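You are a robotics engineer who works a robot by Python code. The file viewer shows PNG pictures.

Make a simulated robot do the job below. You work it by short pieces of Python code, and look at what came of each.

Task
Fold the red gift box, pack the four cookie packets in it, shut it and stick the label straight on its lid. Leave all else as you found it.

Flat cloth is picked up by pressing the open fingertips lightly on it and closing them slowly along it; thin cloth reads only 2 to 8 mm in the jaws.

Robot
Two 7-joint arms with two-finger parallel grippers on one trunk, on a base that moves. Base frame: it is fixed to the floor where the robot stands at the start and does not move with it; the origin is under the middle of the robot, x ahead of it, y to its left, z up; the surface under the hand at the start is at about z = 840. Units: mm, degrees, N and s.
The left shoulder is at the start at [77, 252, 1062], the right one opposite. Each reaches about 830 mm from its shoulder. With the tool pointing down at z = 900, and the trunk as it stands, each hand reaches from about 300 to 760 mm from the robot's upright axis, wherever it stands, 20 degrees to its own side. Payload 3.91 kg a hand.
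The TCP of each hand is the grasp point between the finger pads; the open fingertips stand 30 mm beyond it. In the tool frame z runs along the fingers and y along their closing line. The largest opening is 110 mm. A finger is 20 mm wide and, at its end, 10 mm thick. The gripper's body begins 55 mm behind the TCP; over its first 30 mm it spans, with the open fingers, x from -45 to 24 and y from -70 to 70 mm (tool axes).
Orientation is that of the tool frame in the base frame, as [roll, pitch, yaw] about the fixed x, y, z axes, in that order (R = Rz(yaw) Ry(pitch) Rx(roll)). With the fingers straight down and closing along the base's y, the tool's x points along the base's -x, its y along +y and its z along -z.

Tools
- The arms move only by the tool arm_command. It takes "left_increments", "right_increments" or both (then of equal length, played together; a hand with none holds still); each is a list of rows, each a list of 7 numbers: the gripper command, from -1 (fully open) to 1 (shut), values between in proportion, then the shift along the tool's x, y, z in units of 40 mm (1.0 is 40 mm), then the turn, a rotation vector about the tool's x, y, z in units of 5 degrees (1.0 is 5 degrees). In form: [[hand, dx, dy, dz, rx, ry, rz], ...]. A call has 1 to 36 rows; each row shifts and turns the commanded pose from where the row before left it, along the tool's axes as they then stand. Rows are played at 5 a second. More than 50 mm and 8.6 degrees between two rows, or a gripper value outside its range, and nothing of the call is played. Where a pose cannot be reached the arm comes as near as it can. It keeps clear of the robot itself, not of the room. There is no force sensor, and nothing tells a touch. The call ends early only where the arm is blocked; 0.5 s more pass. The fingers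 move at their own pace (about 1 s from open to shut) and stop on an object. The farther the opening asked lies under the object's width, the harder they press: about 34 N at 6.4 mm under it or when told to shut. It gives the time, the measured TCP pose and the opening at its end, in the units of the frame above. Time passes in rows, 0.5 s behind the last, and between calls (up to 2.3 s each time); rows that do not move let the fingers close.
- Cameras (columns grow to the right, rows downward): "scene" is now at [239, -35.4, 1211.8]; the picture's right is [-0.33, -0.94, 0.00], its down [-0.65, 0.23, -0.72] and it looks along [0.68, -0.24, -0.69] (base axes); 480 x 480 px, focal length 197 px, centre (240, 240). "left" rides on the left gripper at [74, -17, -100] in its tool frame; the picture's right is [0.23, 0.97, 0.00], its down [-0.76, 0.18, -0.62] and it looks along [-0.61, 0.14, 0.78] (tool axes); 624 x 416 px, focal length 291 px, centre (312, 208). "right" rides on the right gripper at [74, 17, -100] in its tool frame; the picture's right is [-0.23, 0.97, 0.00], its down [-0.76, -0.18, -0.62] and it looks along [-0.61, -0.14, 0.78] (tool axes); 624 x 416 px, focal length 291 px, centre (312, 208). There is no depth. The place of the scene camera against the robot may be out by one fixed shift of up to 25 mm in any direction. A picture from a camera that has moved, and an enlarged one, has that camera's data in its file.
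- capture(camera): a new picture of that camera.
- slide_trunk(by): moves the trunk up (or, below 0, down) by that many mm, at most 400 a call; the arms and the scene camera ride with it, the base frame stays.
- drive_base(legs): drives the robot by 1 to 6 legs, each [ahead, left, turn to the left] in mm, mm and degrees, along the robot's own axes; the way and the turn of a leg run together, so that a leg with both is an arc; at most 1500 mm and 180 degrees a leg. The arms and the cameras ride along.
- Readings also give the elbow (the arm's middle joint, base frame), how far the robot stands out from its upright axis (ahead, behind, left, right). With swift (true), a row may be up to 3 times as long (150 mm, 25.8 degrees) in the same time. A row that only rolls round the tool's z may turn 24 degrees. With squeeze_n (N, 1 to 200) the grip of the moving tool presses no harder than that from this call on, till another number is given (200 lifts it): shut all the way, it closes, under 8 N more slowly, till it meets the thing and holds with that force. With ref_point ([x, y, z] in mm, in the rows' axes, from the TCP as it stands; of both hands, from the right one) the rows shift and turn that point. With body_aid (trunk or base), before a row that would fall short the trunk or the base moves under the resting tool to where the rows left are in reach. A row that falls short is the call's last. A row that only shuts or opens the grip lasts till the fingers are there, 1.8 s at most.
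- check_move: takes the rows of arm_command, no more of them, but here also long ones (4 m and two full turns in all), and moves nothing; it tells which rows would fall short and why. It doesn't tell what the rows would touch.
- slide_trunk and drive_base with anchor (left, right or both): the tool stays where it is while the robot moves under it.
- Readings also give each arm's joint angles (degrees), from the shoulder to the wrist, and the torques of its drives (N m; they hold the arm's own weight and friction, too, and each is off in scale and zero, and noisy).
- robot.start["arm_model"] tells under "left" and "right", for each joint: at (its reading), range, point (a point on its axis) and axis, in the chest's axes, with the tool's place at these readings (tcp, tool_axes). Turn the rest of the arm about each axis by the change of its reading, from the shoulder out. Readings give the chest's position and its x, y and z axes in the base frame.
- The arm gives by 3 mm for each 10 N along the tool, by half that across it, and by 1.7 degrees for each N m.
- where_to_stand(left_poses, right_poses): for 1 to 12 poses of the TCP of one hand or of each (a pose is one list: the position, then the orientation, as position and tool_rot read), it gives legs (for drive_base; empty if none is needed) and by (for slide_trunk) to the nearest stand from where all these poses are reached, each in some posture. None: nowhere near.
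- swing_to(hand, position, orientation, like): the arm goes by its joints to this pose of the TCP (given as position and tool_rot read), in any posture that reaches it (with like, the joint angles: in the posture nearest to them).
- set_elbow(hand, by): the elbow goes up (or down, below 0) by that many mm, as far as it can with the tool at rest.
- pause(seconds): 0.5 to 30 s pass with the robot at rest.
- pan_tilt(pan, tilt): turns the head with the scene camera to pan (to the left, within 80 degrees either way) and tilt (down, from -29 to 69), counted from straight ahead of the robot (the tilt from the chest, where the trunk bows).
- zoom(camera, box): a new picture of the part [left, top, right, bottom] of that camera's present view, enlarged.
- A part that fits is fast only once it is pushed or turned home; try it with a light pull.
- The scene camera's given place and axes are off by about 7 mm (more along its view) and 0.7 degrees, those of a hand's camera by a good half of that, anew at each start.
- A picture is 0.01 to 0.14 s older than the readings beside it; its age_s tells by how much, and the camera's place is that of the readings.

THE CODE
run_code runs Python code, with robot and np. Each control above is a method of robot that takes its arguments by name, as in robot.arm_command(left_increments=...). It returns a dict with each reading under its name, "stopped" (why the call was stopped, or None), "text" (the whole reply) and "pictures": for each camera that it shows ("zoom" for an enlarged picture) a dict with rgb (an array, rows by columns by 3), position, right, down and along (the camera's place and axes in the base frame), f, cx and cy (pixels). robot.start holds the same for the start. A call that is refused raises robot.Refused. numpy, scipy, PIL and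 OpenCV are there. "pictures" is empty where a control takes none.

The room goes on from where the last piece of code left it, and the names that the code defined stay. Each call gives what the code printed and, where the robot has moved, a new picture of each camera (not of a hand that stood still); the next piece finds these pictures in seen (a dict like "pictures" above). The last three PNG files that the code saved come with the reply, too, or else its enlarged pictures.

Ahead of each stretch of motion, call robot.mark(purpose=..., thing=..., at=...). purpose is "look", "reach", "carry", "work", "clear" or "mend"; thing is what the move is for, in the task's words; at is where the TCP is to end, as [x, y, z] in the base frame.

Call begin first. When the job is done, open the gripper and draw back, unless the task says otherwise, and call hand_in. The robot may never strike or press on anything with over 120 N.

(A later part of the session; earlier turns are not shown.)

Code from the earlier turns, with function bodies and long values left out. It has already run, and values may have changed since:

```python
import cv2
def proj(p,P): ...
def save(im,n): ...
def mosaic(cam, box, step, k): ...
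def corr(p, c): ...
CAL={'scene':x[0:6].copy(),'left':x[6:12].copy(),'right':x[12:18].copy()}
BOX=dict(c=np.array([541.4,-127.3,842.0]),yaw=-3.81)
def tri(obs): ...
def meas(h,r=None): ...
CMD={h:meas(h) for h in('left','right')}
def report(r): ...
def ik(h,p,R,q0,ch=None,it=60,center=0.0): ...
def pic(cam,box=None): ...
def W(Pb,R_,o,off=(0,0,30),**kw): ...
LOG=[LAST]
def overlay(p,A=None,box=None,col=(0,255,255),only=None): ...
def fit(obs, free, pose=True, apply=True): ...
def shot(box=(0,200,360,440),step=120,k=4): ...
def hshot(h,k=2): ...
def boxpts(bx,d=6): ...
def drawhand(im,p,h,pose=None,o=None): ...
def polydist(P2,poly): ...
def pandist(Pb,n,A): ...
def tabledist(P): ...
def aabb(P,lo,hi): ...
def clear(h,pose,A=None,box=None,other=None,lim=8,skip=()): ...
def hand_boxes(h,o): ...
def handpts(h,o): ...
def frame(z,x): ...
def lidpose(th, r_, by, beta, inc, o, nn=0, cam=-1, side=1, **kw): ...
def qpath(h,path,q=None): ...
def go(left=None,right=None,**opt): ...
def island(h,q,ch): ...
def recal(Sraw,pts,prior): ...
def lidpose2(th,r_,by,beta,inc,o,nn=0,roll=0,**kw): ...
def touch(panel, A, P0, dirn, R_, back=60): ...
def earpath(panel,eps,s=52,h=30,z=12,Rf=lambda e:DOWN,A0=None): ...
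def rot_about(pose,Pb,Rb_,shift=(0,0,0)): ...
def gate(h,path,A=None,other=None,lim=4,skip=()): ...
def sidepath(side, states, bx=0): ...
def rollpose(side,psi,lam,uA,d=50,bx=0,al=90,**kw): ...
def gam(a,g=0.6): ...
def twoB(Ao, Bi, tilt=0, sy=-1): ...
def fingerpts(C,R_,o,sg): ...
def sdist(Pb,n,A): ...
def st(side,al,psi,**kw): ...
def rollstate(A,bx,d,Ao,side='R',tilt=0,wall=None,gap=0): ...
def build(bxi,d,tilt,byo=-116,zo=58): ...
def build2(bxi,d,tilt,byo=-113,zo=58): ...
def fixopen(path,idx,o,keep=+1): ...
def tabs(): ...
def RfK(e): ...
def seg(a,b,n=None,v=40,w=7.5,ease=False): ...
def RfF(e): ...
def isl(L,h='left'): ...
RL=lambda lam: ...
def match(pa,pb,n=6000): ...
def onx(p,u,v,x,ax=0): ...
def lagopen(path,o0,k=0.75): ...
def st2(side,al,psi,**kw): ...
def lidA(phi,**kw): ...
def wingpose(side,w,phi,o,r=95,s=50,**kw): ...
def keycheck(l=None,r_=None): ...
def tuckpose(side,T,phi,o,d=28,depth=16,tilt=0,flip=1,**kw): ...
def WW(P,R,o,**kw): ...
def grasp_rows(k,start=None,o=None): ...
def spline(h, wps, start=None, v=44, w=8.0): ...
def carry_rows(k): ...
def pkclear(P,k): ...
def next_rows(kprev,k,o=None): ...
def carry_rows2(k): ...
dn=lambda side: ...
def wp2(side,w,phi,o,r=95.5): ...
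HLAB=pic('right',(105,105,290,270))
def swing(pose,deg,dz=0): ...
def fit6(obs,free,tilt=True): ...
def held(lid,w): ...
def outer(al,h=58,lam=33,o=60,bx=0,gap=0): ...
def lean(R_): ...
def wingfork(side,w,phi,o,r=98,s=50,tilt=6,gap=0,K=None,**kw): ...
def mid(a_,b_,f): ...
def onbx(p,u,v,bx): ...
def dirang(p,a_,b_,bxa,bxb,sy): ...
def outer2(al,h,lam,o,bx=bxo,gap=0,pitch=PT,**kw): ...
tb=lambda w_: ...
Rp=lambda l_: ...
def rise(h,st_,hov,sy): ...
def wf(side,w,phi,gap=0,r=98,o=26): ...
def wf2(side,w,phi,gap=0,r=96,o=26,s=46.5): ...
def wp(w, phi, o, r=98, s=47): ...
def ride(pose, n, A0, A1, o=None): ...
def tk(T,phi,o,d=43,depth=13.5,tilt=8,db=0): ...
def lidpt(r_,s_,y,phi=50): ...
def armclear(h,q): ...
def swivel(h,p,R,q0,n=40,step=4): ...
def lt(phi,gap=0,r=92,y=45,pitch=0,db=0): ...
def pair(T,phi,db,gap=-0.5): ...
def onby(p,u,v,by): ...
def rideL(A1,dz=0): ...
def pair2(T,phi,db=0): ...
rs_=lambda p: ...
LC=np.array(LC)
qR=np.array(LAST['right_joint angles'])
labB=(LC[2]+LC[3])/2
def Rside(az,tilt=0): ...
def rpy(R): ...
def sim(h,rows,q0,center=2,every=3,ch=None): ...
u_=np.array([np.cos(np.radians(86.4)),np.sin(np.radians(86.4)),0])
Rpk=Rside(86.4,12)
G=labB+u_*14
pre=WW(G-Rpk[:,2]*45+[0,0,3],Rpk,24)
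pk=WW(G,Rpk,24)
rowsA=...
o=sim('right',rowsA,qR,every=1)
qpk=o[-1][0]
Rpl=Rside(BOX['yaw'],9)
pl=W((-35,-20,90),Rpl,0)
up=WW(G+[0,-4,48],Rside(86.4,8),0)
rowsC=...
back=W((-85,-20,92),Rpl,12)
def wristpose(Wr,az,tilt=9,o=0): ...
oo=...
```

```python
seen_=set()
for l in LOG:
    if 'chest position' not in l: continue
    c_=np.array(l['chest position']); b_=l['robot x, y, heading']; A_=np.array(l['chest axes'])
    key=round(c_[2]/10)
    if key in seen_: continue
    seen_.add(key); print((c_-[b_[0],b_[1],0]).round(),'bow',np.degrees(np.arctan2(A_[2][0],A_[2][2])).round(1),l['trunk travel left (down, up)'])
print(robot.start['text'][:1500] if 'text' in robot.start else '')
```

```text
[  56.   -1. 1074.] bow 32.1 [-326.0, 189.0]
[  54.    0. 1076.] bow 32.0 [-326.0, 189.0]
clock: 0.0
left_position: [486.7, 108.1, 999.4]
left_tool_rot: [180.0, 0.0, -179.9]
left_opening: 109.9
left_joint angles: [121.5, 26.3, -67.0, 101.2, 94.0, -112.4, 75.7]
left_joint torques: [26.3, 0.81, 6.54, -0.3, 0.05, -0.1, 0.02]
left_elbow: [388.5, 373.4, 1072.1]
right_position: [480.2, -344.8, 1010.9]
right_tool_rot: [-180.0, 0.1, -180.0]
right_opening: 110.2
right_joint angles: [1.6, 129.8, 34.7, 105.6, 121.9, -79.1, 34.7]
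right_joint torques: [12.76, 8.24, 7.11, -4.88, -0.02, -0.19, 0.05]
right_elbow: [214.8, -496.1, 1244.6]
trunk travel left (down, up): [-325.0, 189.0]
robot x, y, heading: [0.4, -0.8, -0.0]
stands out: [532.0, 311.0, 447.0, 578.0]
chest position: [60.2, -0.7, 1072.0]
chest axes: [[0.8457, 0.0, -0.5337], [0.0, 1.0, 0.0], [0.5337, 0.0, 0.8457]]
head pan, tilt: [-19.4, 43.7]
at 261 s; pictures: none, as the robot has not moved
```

```python
pL=meas('left')[0]
robot.mark(purpose='clear',thing='red gift box lid',at=[float(v) for v in pL+[0,0,65]])
r=robot.slide_trunk(by=65); LAST=r; LOG.append({k:v for k,v in r.items() if k!='pictures'})
print(r['text'][:200])
for h in('left','right'): 
    print(h,(meas(h)[0]-CMD[h][0]).round(1)); CMD[h]=meas(h)
report(r); print(r['chest axes'],r['left_elbow'],r['right_elbow'],r['head pan, tilt'])
qR=np.array(LAST['right_joint angles']); qL=np.array(LAST['left_joint angles'])
rowsA=spline('right',[WW((530,-510,985),mid(CMD['right'][1],Rpk,.55),16),WW((605,-592,945),mid(CMD['right'][1],Rpk,.95),22),pre,pk])
print(len(rowsA)); o=sim('right',rowsA,qR,every=2); qpk=o[-1][0]
rowsC=spline('right',[up,WW((570,-440,975),Rside(55,9),0),WW((505,-310,965),Rside(12,9),0),W((-35,-20,110),Rpl,0),pl],start=(pk[0],pk[1],0))
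for cen in (2,0): o2=sim('right',rowsC,qpk,every=1,center=cen)
keycheck(None,rowsA+rowsC)
```

```text
clock: 262.2
left_position: [527.4, -204.3, 1018.1]
left_tool_rot: [-179.6, -0.3, 178.6]
left_opening: 0.0
left_joint angles: [111.2, 21.8, -66.7, 90.5, 84.1, -110.5, 65.1]
left_joint torques: [28.8, 
left [ 0.   1.4 67.5]
right [ 1.4 -1.2 63.8]
left B [  1.7  45.9 175.8] meas-cmd [0. 0. 0.] rot [0. 0. 0.] open 0.0 q [111.2, 21.8, -66.7, 90.5, 84.1, -110.5, 65.1]
right B [ -67.4 -173.2  172. ] meas-cmd [0. 0. 0.] rot [0. 0. 0.] open 10.0 q [55.5, 36.9, -19.7, 113.1, 114.1, -66.6, -37.8]
t 262.2 stopped None chest [49.0, -301.3, 1134.4]
[[0.8851, -0.0013, -0.4653], [0.0015, 1.0, 0.0001], [0.4653, -0.0008, 0.8851]] [387.7, 47.6, 1103.4] [218.4, -746.9, 899.8] [-19.3, 43.8]
11
0 [ 466. -415. 1008.] [ 56.  39. -18. 110. 117. -68. -32.] e0.0 m34 tab 119 tray 118 [ 216. -754.  904.] [ 465. -632. 1039.]
2 [ 493. -459.  999.] [ 57.  41. -17. 102. 121. -72. -23.] e0.0 m42 tab 122 tray 118 [ 217. -767.  916.] [ 488. -676. 1032.]
4 [ 524. -502.  988.] [ 61.  43. -18.  92. 124. -78. -13.] e0.0 m37 tab 123 tray 116 [ 226. -772.  930.] [ 515. -719. 1023.]
6 [ 559. -544.  973.] [ 67.  42. -20.  78. 125. -84.  -4.] e0.0 m31 tab 126 tray 115 [ 247. -770.  946.] [ 548. -760. 1013.]
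8 [ 599. -586.  950.] [ 76.  40. -25.  57. 123. -93.   2.] e0.0 m22 tab 135 tray 119 [ 281. -756.  970.] [ 586. -801.  994.]
10 [ 620. -562.  911.] [ 78.  34. -28.  48. 120. -92.   2.] e0.0 m23 tab 117 tray 99 [ 302. -729.  966.] [ 607. -777.  957.]
0 [ 620. -566.  958.] [ 79.  35. -25.  52. 123. -93.   7.] e0.0 m22 tab 136 tray 120 [ 302. -736.  974.] [ 606. -783.  990.]
1 [ 618. -554.  966.] [ 72.  38. -22.  66. 123. -81.  14.] e0.0 m34 tab 122 tray 109 [ 272. -752.  952.] [ 577. -768.  998.]
2 [ 605. -521.  971.] [ 63.  41. -20.  84. 119. -65.  24.] e0.0 m45 tab 114 tray 105 [ 238. -764.  931.] [ 536. -728. 1004.]
3 [ 587. -480.  974.] [ 57.  43. -22. 100. 109. -49.  37.] e0.0 m44 tab 117 tray 110 [ 212. -774.  920.] [ 491. -675. 1007.]
4 [ 572. -444.  975.] [ 55.  46. -28. 112.  91. -33.  57.] e0.0 m32 tab 128 tray 121 [ 201. -785.  925.] [ 450. -624. 1009.]
5 [ 560. -417.  975.] [ 53.  44. -31. 121.  59. -31.  86.] e0.0 m23 tab 126 tray 123 [ 196. -773.  910.] [ 415. -580. 1009.]
6 [ 547. -393.  974.] [ 47.  33. -27. 128.  34. -42. 100.] e0.0 m16 tab 115 tray 120 [ 185. -722.  862.] [ 382. -534. 1008.]
7 [ 535. -370.  972.] [ 42.  21. -28. 132.  15. -51. 105.] e0.0 m12 tab 115 tray 139 [ 171. -661.  827.] [ 352. -488. 1006.]
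8 [ 523. -347.  970.] [ 38.  11. -31. 134.  -3. -57. 107.] e0.0 m10 tab 125 tray 180 [ 152. -599.  805.] [ 326. -440. 1004.]
9 [ 512. -325.  967.] [ 34.   1. -37. 132. -21. -60. 109.] e0.0 m12 tab 138 tray 229 [ 128. -540.  797.] [ 305. -390. 1002.]
10 [ 502. -302.  964.] [ 31.  -8. -42. 128. -39. -61. 113.] e0.0 m15 tab 151 tray 278 [ 106. -490.  800.] [ 288. -338.  998.]
11 [ 492. -274.  958.] [ 29. -14. -48. 121. -57. -63. 122.] e0.0 m9 tab 160 tray 320 [  93. -450.  808.] [ 274. -281.  993.]
12 [ 489. -269.  932.] [ 28. -14. -50. 116. -64. -63. 131.] e0.0 m9 tab 145 tray 327 [  88. -451.  808.] [ 272. -261.  967.]
0 [ 620. -566.  958.] [ 80.  35. -25.  52. 124. -93.   7.] e0.0 m22 tab 137 tray 120 [ 302. -736.  974.] [ 606. -783.  990.]
1 [ 618. -554.  966.] [ 72.  39. -23.  66. 124. -80.  14.] e0.1 m35 tab 124 tray 111 [ 272. -754.  954.] [ 577. -768.  998.]
2 [ 605. -521.  971.] [ 64.  42. -22.  84. 120. -64.  23.] e0.0 m44 tab 118 tray 107 [ 238. -769.  936.] [ 536. -728. 1004.]
3 [ 587. -480.  974.] [ 58.  45. -24. 100. 111. -47.  36.] e0.0 m44 tab 122 tray 113 [ 212. -780.  928.] [ 491. -675. 1007.]
4 [ 572. -444.  975.] [ 57.  49. -32. 112.  93. -30.  57.] e0.0 m32 tab 134 tray 126 [ 203. -794.  937.] [ 450. -624. 1009.]
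5 [ 560. -417.  975.] [ 55.  46. -34. 121.  58. -29.  89.] e0.0 m23 tab 131 tray 126 [ 199. -781.  920.] [ 415. -580. 1009.]
6 [ 547. -393.  974.] [ 48.  35. -29. 128.  33. -41. 102.] e0.1 m16 tab 117 tray 121 [ 188. -730.  869.] [ 382. -534. 1008.]
7 [ 535. -370.  972.] [ 43.  23. -29. 132.  14. -51. 107.] e0.0 m12 tab 115 tray 137 [ 176. -671.  832.] [ 352. -488. 1006.]
8 [ 523. -347.  970.] [ 40.  12. -33. 134.  -4. -57. 109.] e0.0 m10 tab 124 tray 174 [ 158. -609.  809.] [ 326. -440. 1004.]
9 [ 512. -325.  967.] [ 36.   3. -38. 132. -21. -61. 111.] e0.0 m12 tab 137 tray 223 [ 136. -550.  798.] [ 305. -390. 1002.]
10 [ 502. -302.  964.] [ 32.  -7. -43. 128. -39. -62. 115.] e0.0 m16 tab 150 tray 274 [ 111. -495.  799.] [ 288. -338.  998.]
11 [ 492. -274.  958.] [ 28. -15. -48. 121. -57. -62. 122.] e0.0 m8 tab 160 tray 324 [  89. -447.  809.] [ 274. -281.  993.]
12 [ 489. -269.  932.] [ 26. -16. -49. 116. -65. -60. 130.] e0.0 m7 tab 146 tray 338 [  76. -441.  811.] [ 272. -261.  967.]
    every row is in reach
at 262 s; pictures: scene, right, left
```

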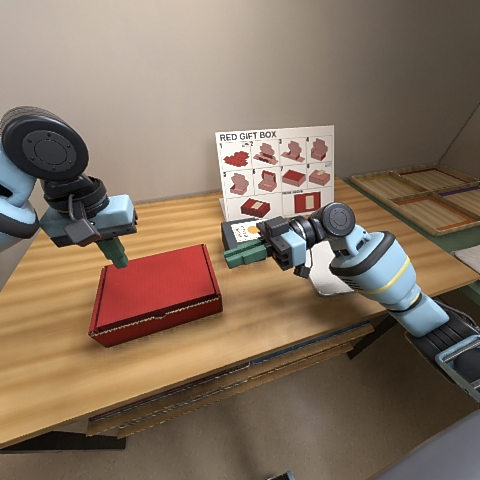

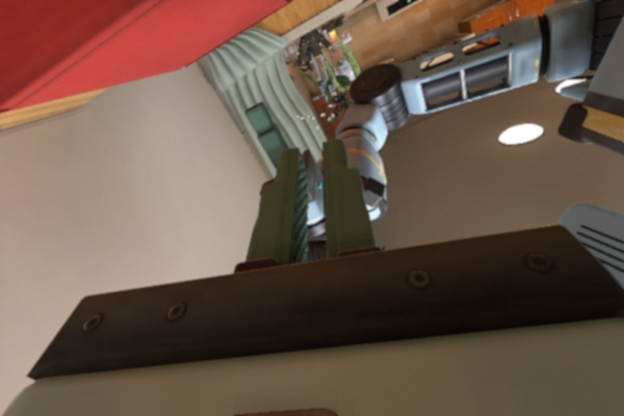

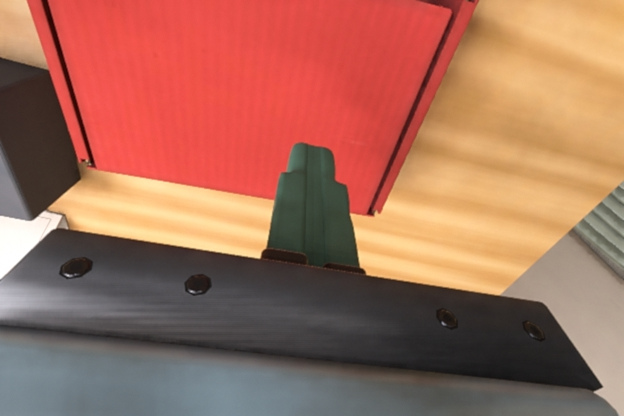

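```python
pre=WW(G-Rpk[:,2]*42+[0,0,0],Rpk,26)
rowsA=spline('right',[WW((530,-515,985),mid(CMD['right'][1],Rpk,.55),18),WW((603,-594,946),mid(CMD['right'][1],Rpk,.95),24),pre])
robot.mark(purpose='reach',thing='label',at=[float(v) for v in pk[0]])
r=go(right=rowsA)
print(armclear('right',np.array(LAST['right_joint angles'])))
HR=hshot('right'); save(HR['rgb'],'a.png')
SL3=corr(mosaic('scene',(210,200,330,320),60,6),CAL['scene']); save(cv2.resize(SL3['rgb'],None,fx=1.5,fy=1.5,interpolation=cv2.INTER_CUBIC),'b.png')
print(proj(HR,LC).round(), (proj(SL3,LC)*1.5).round())
```

```text
left B [  2.2  44.4 176. ] meas-cmd [ 0.5 -1.5  0.2] rot [ 0.1 -0.2 -0.1] open 0.0 q [111.4, 21.8, -66.8, 90.5, 84.1, -110.5, 65.1]
right B [  97.7 -380.    84.7] meas-cmd [-0.7  0.5  0.7] rot [0.4 0.1 0.2] open 25.8 q [82.5, 36.6, -30.2, 40.8, 123.2, -97.3, -1.6]
t 264.7 stopped None chest [48.9, -301.2, 1134.4]
(np.float64(125.0977207703038), np.float64(107.0977207703038), array([ 306., -740.,  987.]), array([ 604., -819.,  965.]))
[[688. 235.]
 [656.  53.]
 [577. 133.]
 [640. 383.]] [[188. 224.]
 [247. 379.]
 [597. 317.]
 [512. 172.]]
at 265 s; pictures: scene, right, a.png, b.png
```

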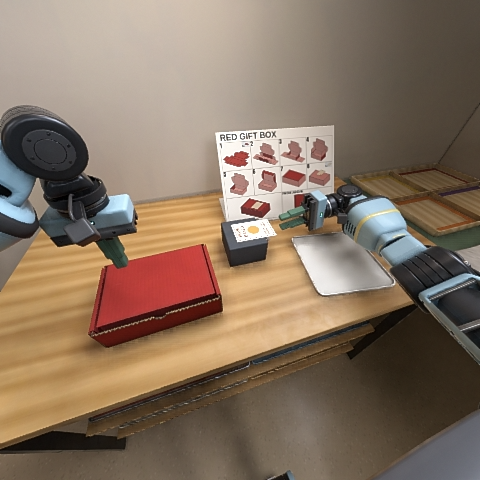

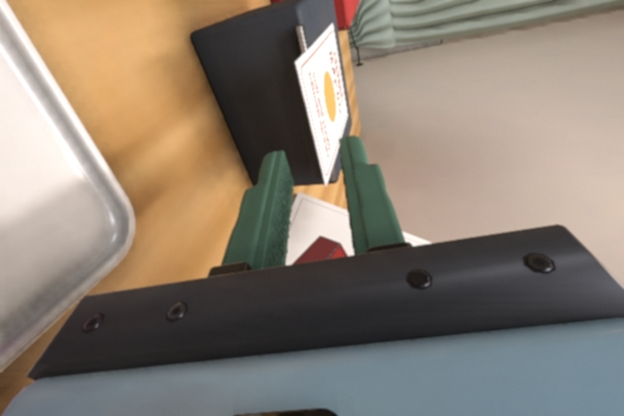

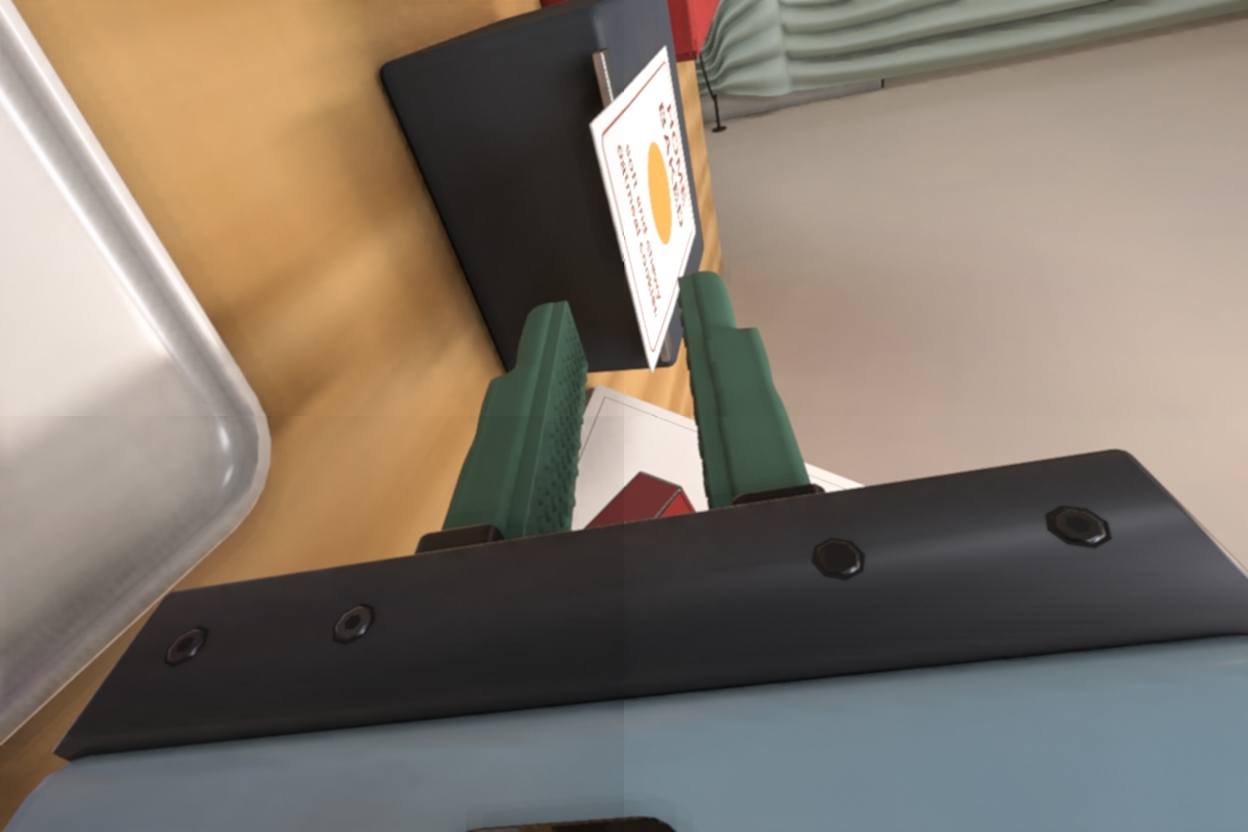

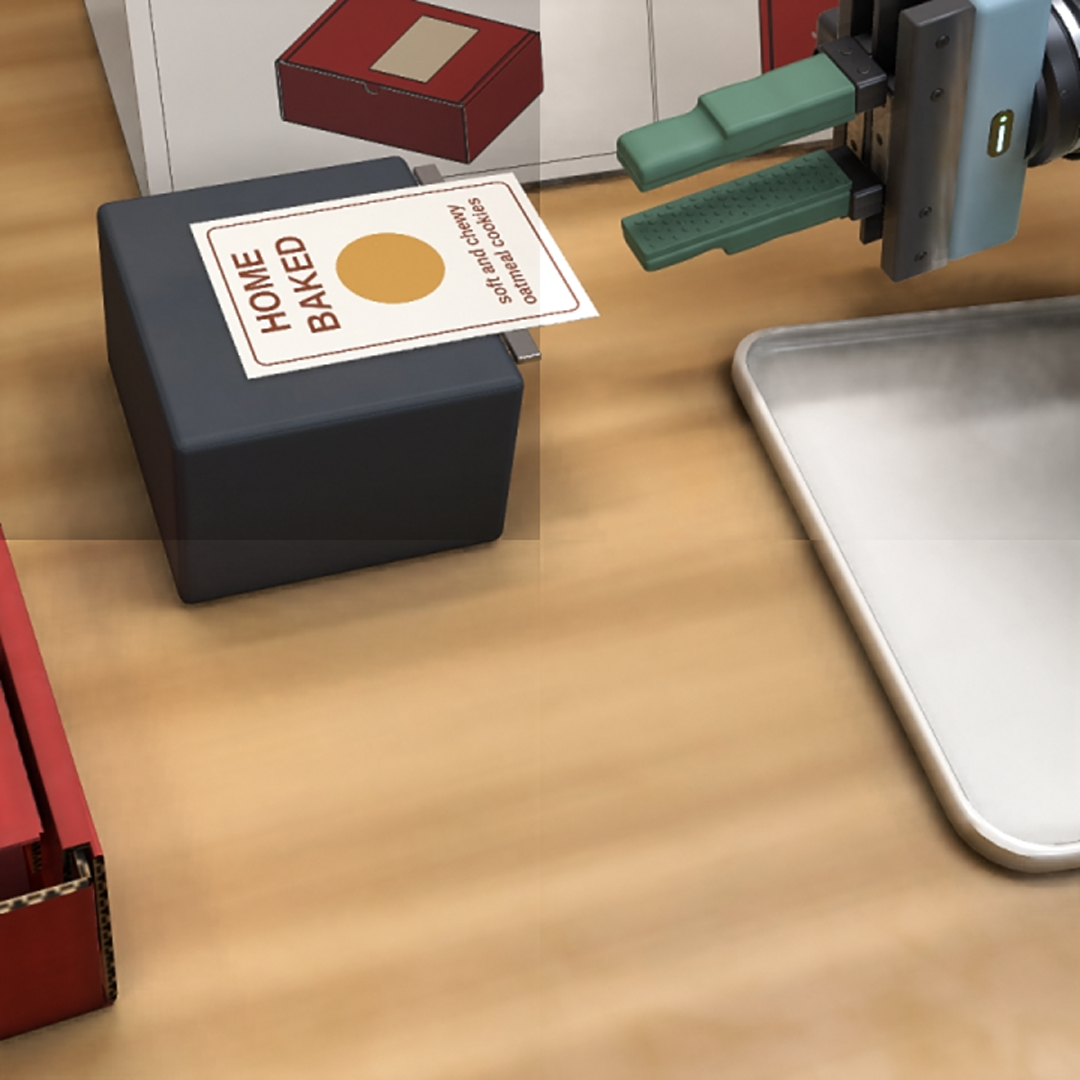

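```python
LC2=[]
for a_,b_,c_ in zip([(696,232),(666,46),(590,125),(652,371)],[(190,224),(248,378),(599,316),(513,172)],[(462,323),(377,170),(110,242),(226,376)]):
    X,res=tri([(HR,*a_),(SL3,b_[0]/1.5,b_[1]/1.5)]); X2,res2=tri([(HR,*a_),(HLAB,*c_)]); LC2.append(X); print(X.round(1),res,X2.round(1),res2)
LC2=np.array(LC2); print([np.linalg.norm(LC2[i]-LC2[(i+1)%4]).round(1) for i in range(4)])
print('bar',tri([(HR,600,52),(SL3,541/1.5,353/1.5)]))
p,R=meas('right'); print('label in tool',((LC2-p)@R).round(1))
# finger tip check in both cameras
for sg in(1,-1):
    P=p+np.array([[10,sg*13,30],[-10,sg*13,30]])@R.T; print(sg,proj(HR,P).round(),(proj(SL3,P)*1.5).round())
```

```text
[ 662.4 -463.8  915.9] [array([-2.2, -1.4]), array([-0.1, -2.6])] [ 663.1 -462.1  915.7] [array([-1.9, -1.8]), array([0.1, 3. ])]
[ 586.7 -458.6  915.7] [array([-1.9, -1.6]), array([-0.5, -2.2])] [ 587.3 -456.2  915.8] [array([-0.6, -1.1]), array([0.4, 1.2])]
[ 579.3 -572.4  914.1] [array([-2.7, -2. ]), array([-0.5, -1.8])] [ 580.  -569.9  913.6] [array([-1.3, -1.9]), array([0.5, 1.2])]
[ 654.1 -577.4  915. ] [array([-1.6, -1. ]), array([-0. , -1.3])] [ 655.6 -575.1  914.1] [array([-1.9, -1.5]), array([-0.2,  1.8])]
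[np.float64(75.9), np.float64(114.1), np.float64(75.0), np.float64(113.8)]
bar (array([ 569.03, -547.59,  914.2 ]), [array([-1.2, -1. ]), array([-0.3, -0.9])])
label in tool [[-37.3  23.5 169.4]
 [ 38.6  23.3 170.2]
 [ 39.3  -1.2  58.8]
 [-35.7  -0.3  58.1]]
1 [[671. 269.]
 [685. 341.]] [[643. 195.]
 [618. 159.]]
-1 [[565. 291.]
 [587. 359.]] [[646. 253.]
 [622. 216.]]
at 265 s; pictures: none, as the robot has not moved
```

```python
labB=(LC2[2]+LC2[3])/2; labT=(LC2[0]+LC2[1])/2; az=np.degrees(np.arctan2(*(labT-labB)[1::-1])); print(az,labB)
u_=np.array([np.cos(np.radians(az)),np.sin(np.radians(az)),0])
Rpk=Rside(az,9); p,R=meas('right'); off=p-CMD['right'][0]
G=labB+u_*14; G[2]=914.4-1.1; G=G-off
pk=WW(G,Rpk,26)
robot.mark(purpose='reach',thing='label',at=[float(v) for v in pk[0]])
rows=[WW(G-u_*22+[0,0,3],mid(CMD['right'][1],Rpk,.6),26),WW(G-u_*7+[0,0,1],Rpk,24),WW(G,Rpk,20),WW(G,Rpk,12),WW(G,Rpk,4),WW(G,Rpk,0),WW(G,Rpk,0)]
r=go(right=[w_[:3] for w_ in rows])
HR=hshot('right'); save(HR['rgb'],'a.png')
SL3=corr(mosaic('scene',(210,200,330,320),60,6),CAL['scene']); save(cv2.resize(SL3['rgb'],None,fx=1.5,fy=1.5,interpolation=cv2.INTER_CUBIC),'b.png')
```

```text
86.04907900640418 [ 616.69 -574.89  914.51]
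left B [  1.5  45.2 176.4] meas-cmd [-0.2 -0.7  0.6] rot [-0.  -0.3 -0.1] open 0.0 q [111.3, 21.8, -66.8, 90.5, 84.1, -110.5, 65.1]
right B [  97.2 -338.8   80.5] meas-cmd [-0.9  0.2  5.5] rot [ 0.8 -0.2  0.2] open 0.2 q [78.1, 35.1, -30.1, 48.2, 126.5, -90.8, 0.5]
t 266.7 stopped None chest [47.7, -302.5, 1135.8]
at 267 s; pictures: scene, right, a.png, b.png
```

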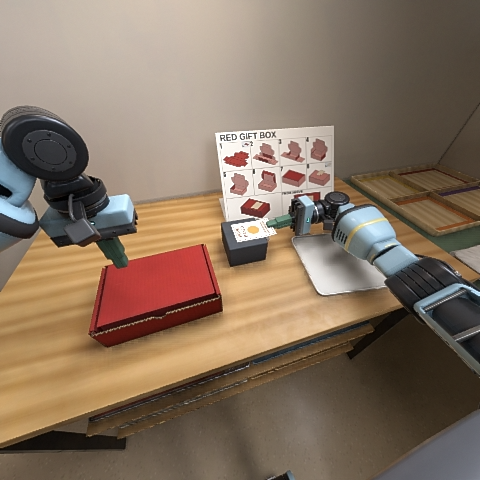

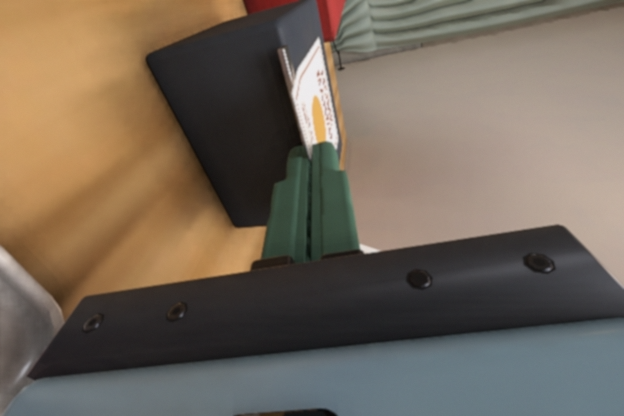

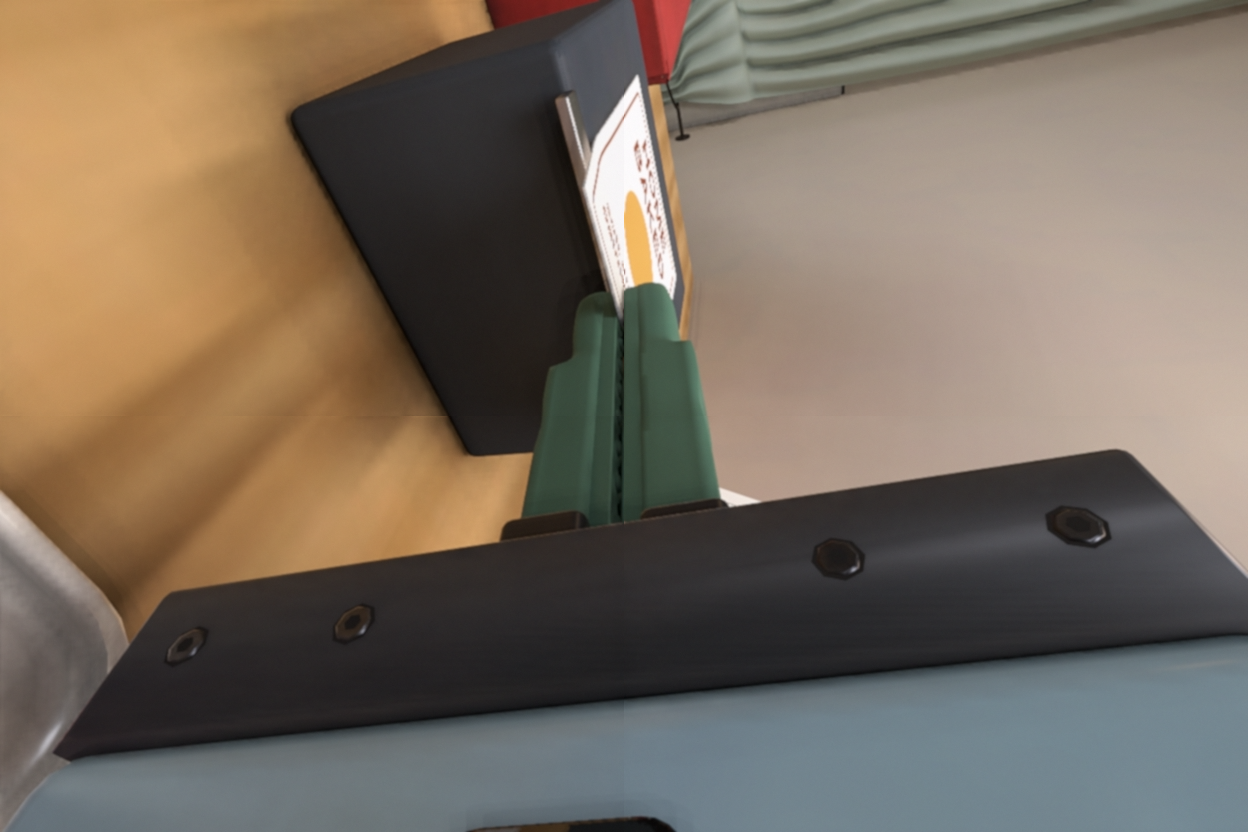

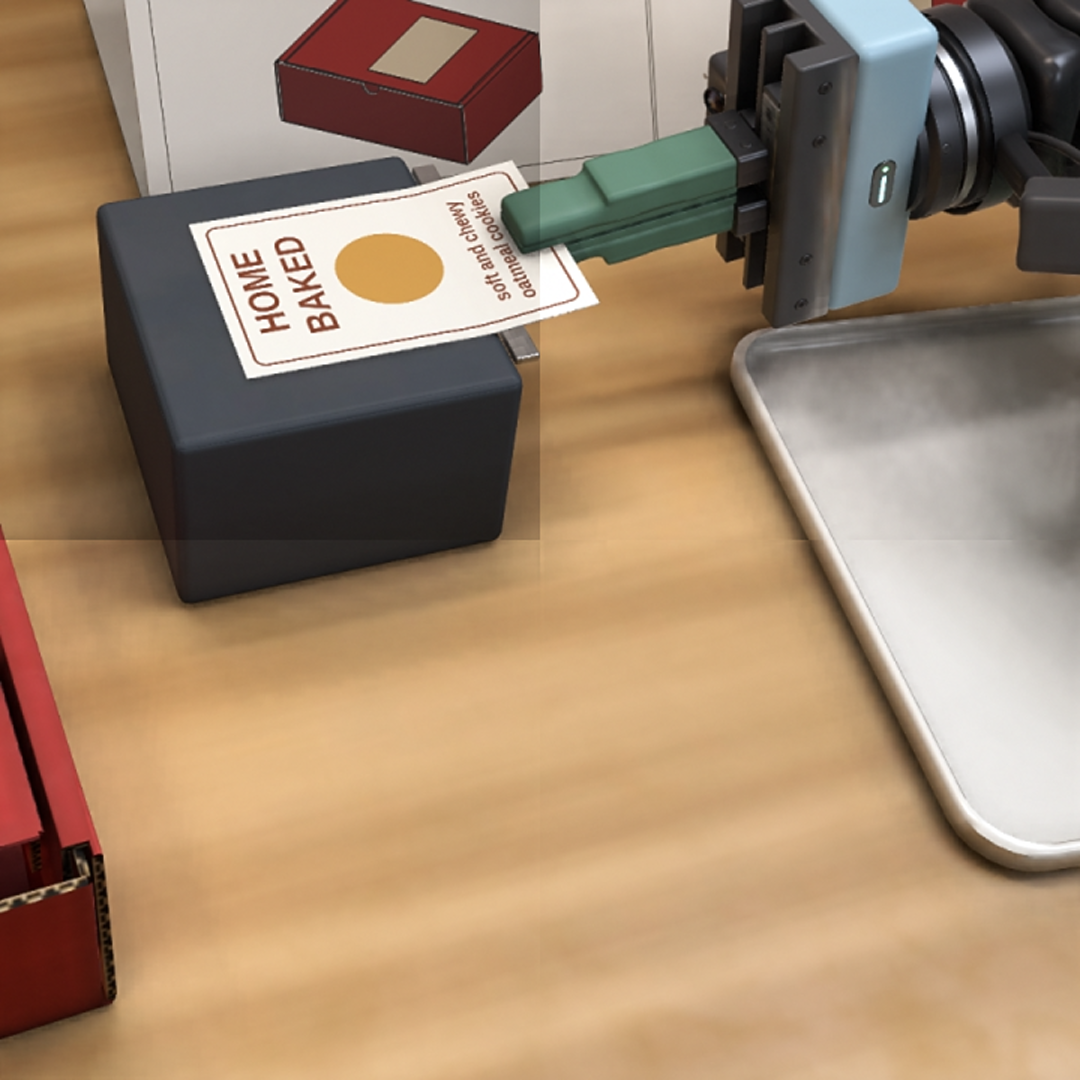

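```python
for l in LOG[-3:]: print(l['right_joint torques'],l['right_joint angles'],l['right_position'])
print(armclear('right',np.array(LAST['right_joint angles'])))
z2=corr(mosaic('scene',(280,180,440,340),80,6),CAL['scene']); save(cv2.resize(z2['rgb'],None,fx=1.4,fy=1.4,interpolation=cv2.INTER_CUBIC),'a.png')
p,R=meas('right')
for k,P in handpts('right',0).items(): print(k,(p+P@R.T)[:,2].min().round(1),end='; ')
```

```text
[12.49, 5.68, 5.92, 4.48, 0.73, 0.59, 0.03] [55.5, 36.9, -19.7, 113.1, 114.1, -66.6, -37.8] [454.0, -422.0, 1014.3]
[17.95, 6.77, 4.28, 4.96, 0.8, -0.11, 0.02] [82.5, 36.6, -30.2, 40.8, 123.2, -97.3, -1.6] [615.1, -632.0, 927.0]
[13.99, 6.25, 2.93, 2.4, -0.87, -0.28, -0.03] [78.1, 35.1, -30.1, 48.2, 126.5, -90.8, 0.5] [615.4, -590.8, 922.8]
(np.float64(110.13900948499463), np.float64(92.13900948499463), array([ 298., -734.,  968.]), array([ 603., -779.,  950.]))
tip 908.6; fing 907.2; rail 874.2; house 878.0; xbox 914.9; cam 937.7; strut 926.8; flange 897.3; wrist 903.0;
at 267 s; pictures: a.png
```

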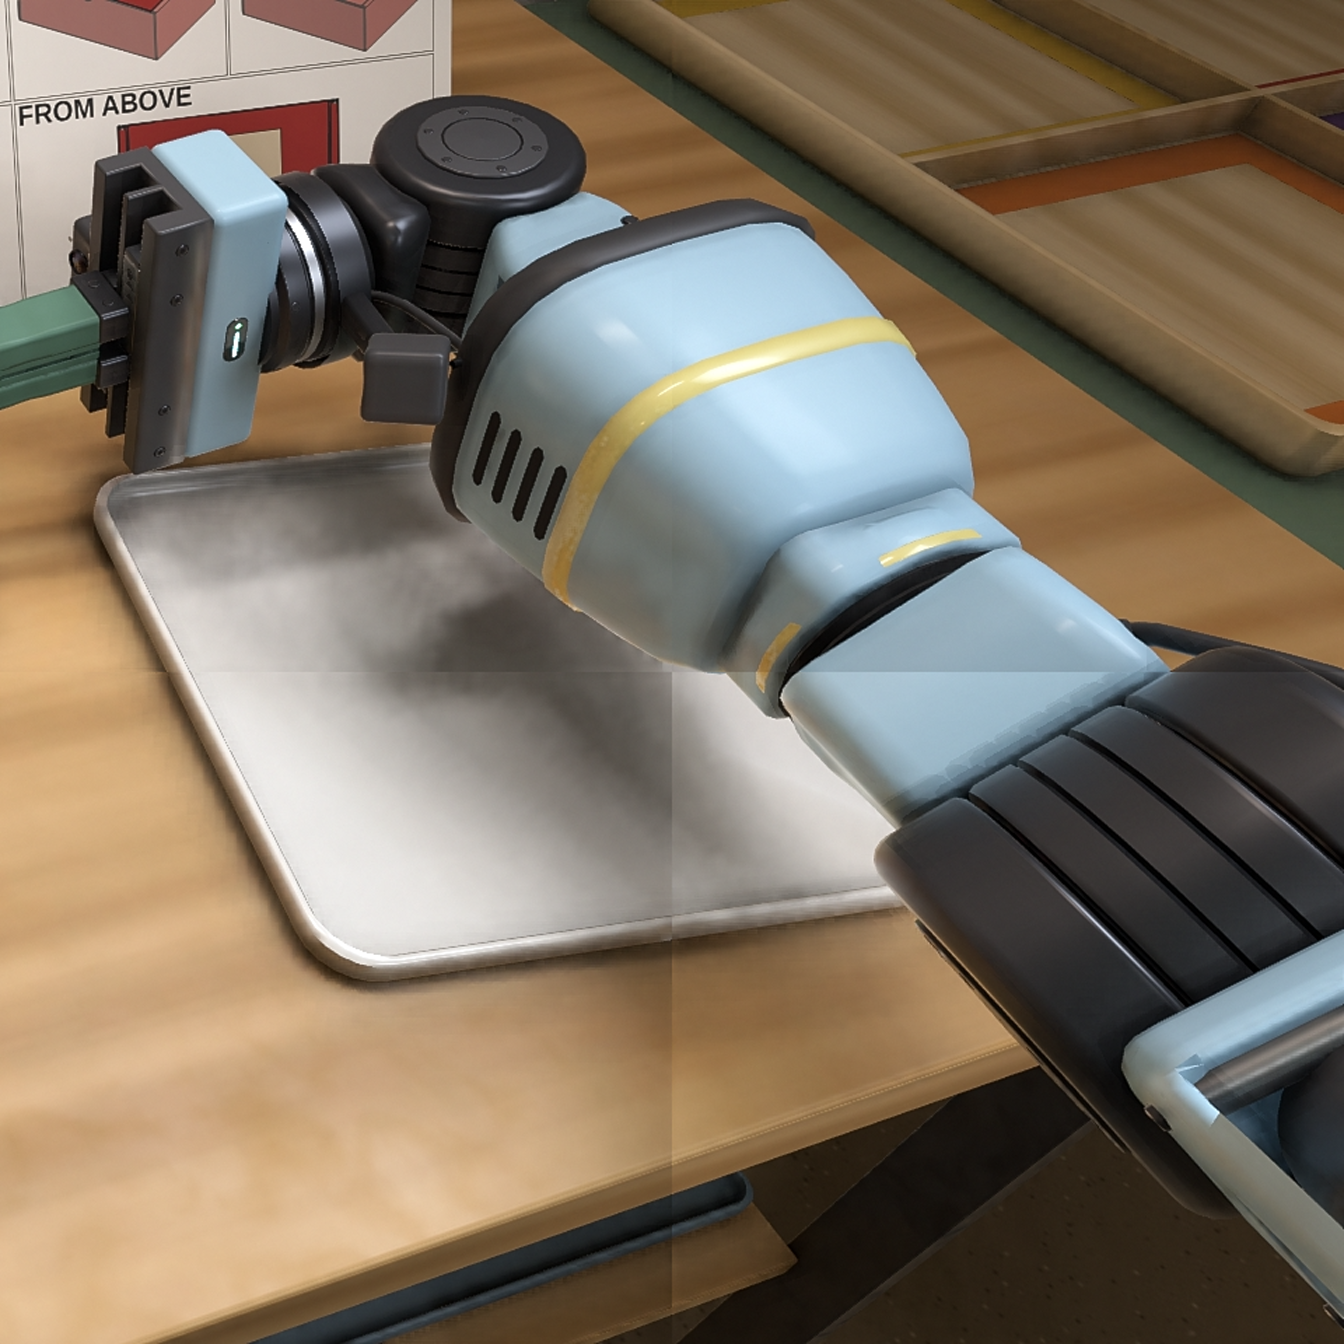

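```python
robot.mark(purpose='carry',thing='label',at=[float(v) for v in WW(G+u_*5+[0,0,45],Rpk,0)[0]])
rows=[WW(G+u_*f+[0,0,z],Rpk,0)[:3] for z,f in((8,0),(16,0.5),(25,1.5),(35,3),(45,5))]
r=go(right=rows); print(LAST['right_joint torques'])
HR=hshot('right'); save(HR['rgb'],'a.png')
SL3=corr(mosaic('scene',(210,180,330,300),60,6),CAL['scene']); save(cv2.resize(SL3['rgb'],None,fx=1.5,fy=1.5,interpolation=cv2.INTER_CUBIC),'b.png')
```

```text
left B [  2.   45.1 176.4] meas-cmd [ 0.3 -0.8  0.6] rot [-0.  -0.2 -0.1] open 0.0 q [111.4, 21.8, -66.8, 90.5, 84.1, -110.5, 65.1]
right B [  97.5 -334.   120.5] meas-cmd [-0.8 -0.   0.5] rot [-0.3  0.1  0.1] open 0.1 q [79.2, 37.0, -29.0, 55.0, 126.1, -89.1, 7.6]
t 268.3 stopped None chest [48.6, -301.0, 1134.9]
[17.49, 5.6, 5.39, 4.73, 0.93, -0.02, 0.05]
at 268 s; pictures: scene, right, a.png, b.png
```

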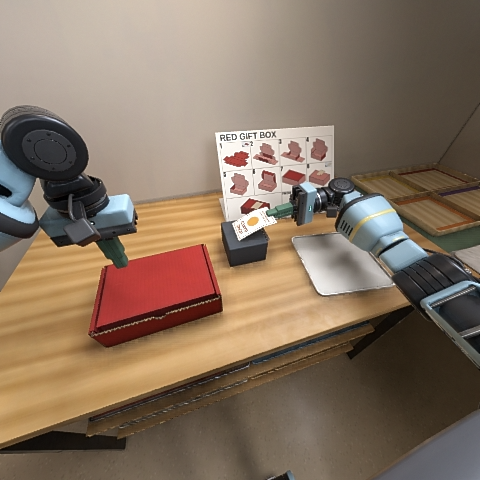

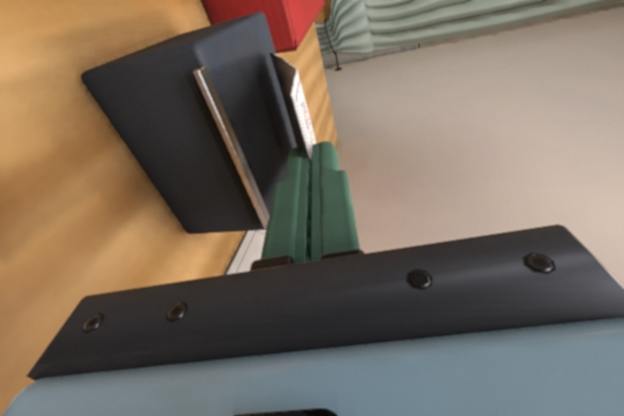

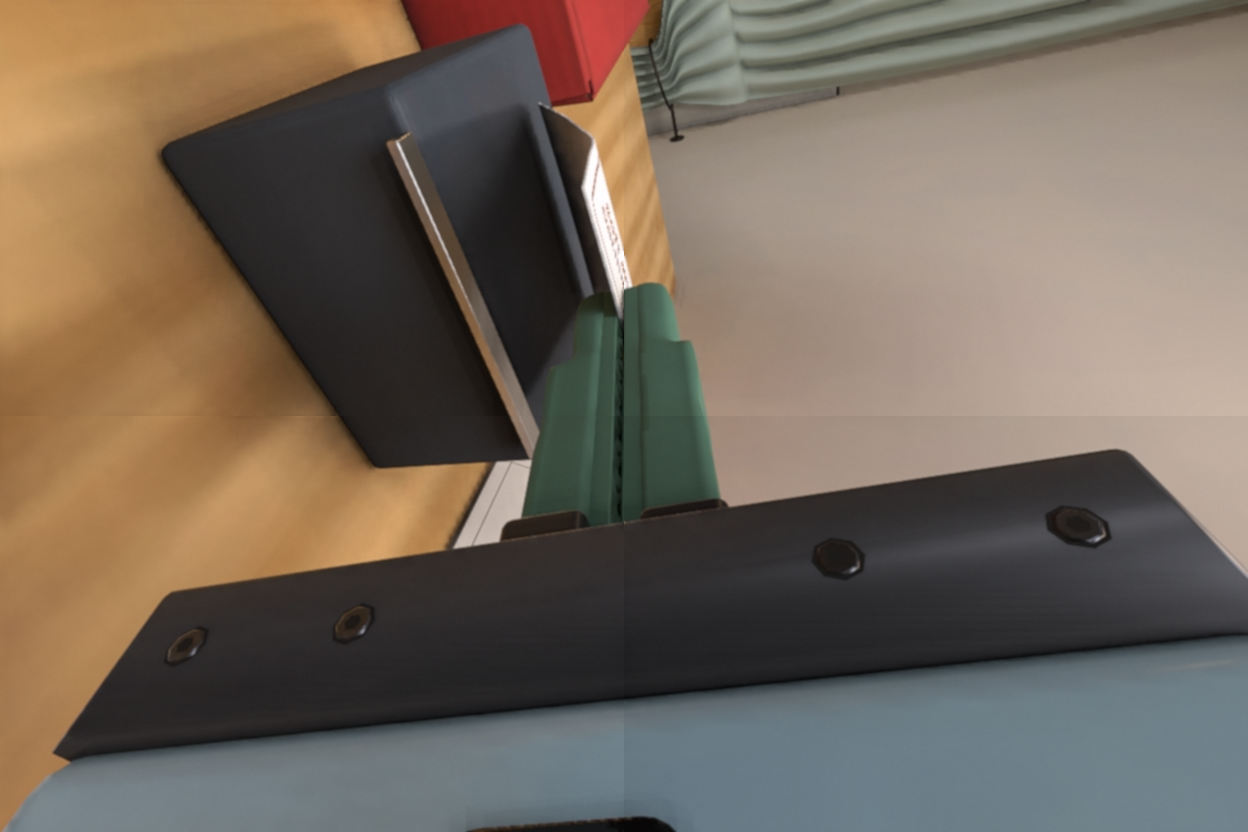

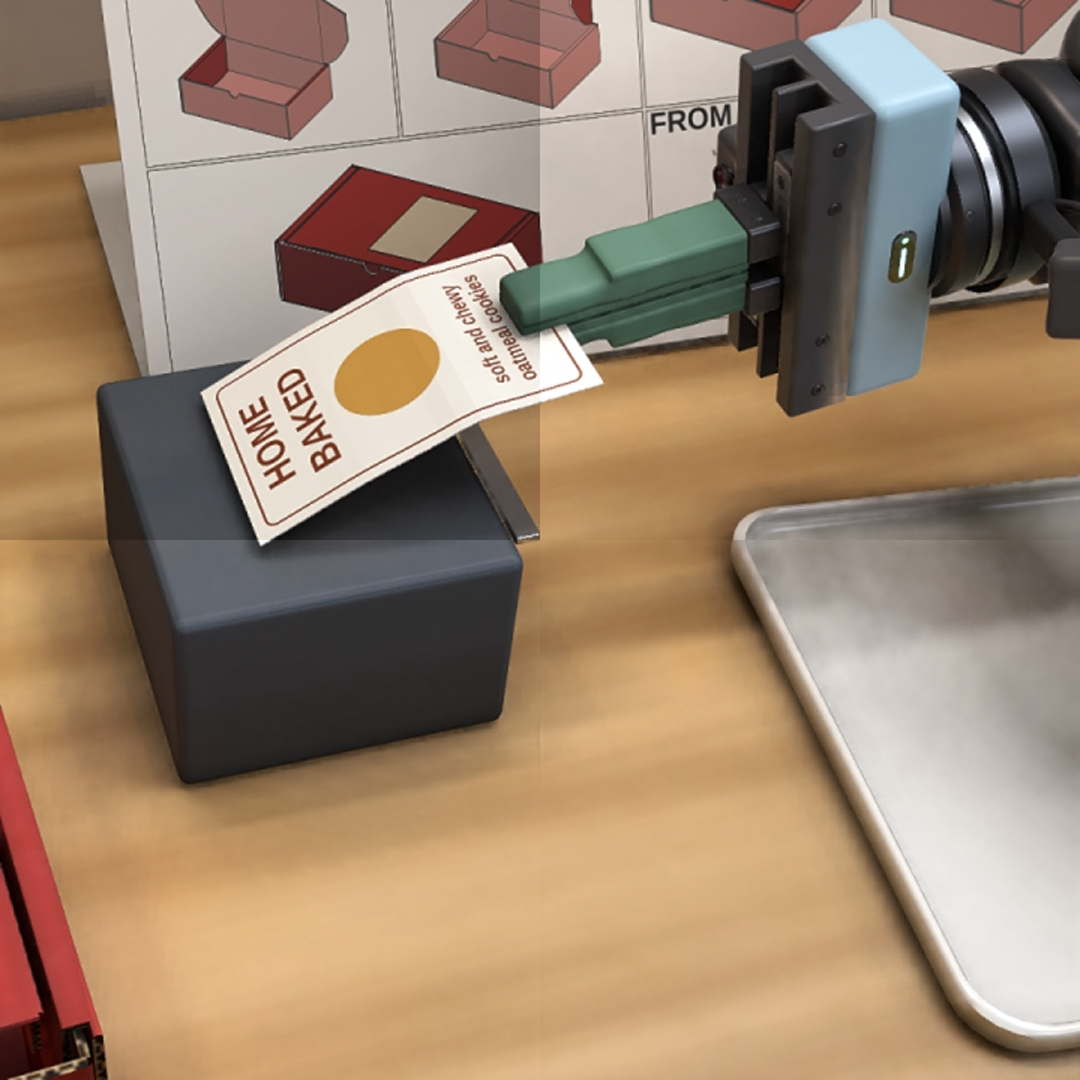

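```python
p,R=meas('right')
for nm,a_,b_ in [('far',(540,105),(261,545)),('knee',(594,139),(487,412)),('near',(583,187),(605,383))]:
    X,res=tri([(HR,*a_),(SL3,b_[0]/1.5,b_[1]/1.5)]); print(nm,X.round(1),((X-p)@R).round(1),res)
zz=pic('right',(250,40,330,120)); save(cv2.resize(gam(zz['rgb']) if False else zz['rgb'],None,fx=2,fy=2,interpolation=cv2.INTER_CUBIC),'a.png'); print(zz['rgb'].shape)
zz=pic('scene',(228,202,280,254)); save(cv2.resize(zz['rgb'],None,fx=2.5,fy=2.5,interpolation=cv2.INTER_CUBIC),'b.png')
```

```text
far [ 587.4 -463.   919.5] [ 36.6 -23.3 126.2] [array([-3.3, -2.3]), array([-0.9, -2.7])]
knee [ 582.7 -532.   955. ] [36.6  0.6 52.2] [array([0.1, 0. ]), array([-0. ,  0.1])]
near [ 579.8 -568.2  959.8] [37.1 -0.5 15.6] [array([-3.2, -1.9]), array([-0.3, -1.5])]
(416, 624, 3)
at 268 s; pictures: a.png, b.png
```

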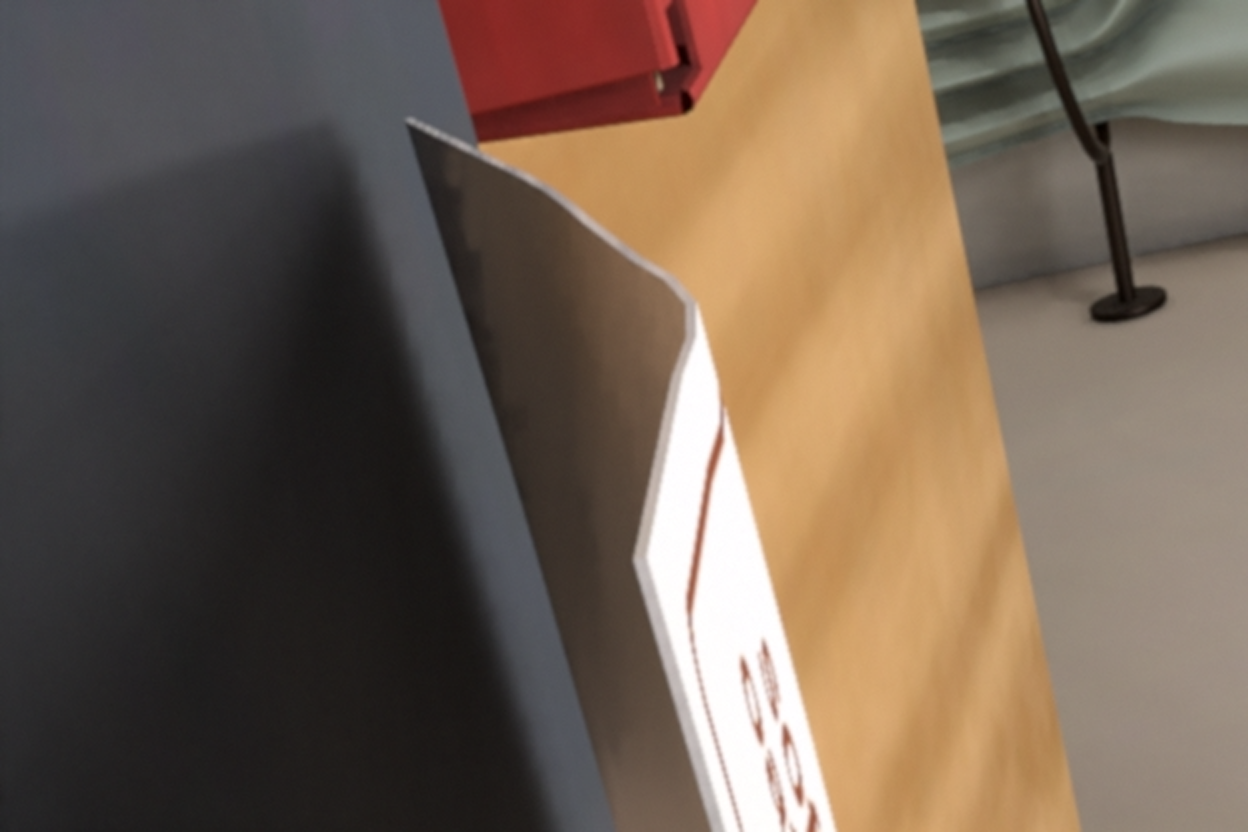

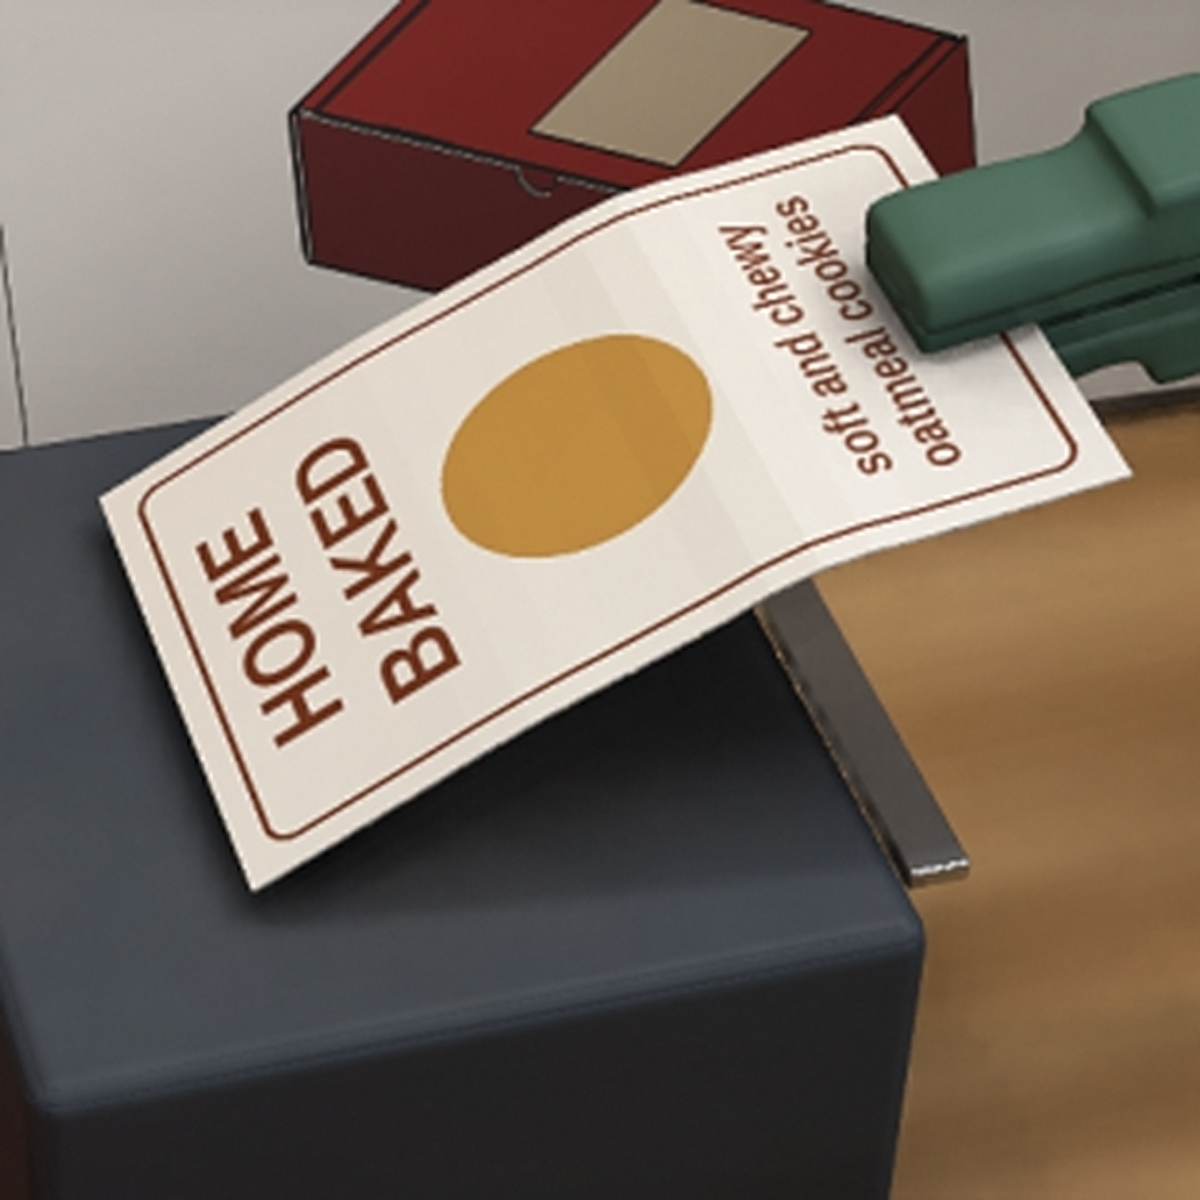

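```python
s=corr(mosaic('scene',(80,230,240,390),80,6),CAL['scene']); save(cv2.resize(s['rgb'],None,fx=1.5,fy=1.5,interpolation=cv2.INTER_CUBIC),'a.png')
l_=hshot('left'); save(l_['rgb'],'b.png')
```

```text
at 268 s; pictures: a.png, b.png
```

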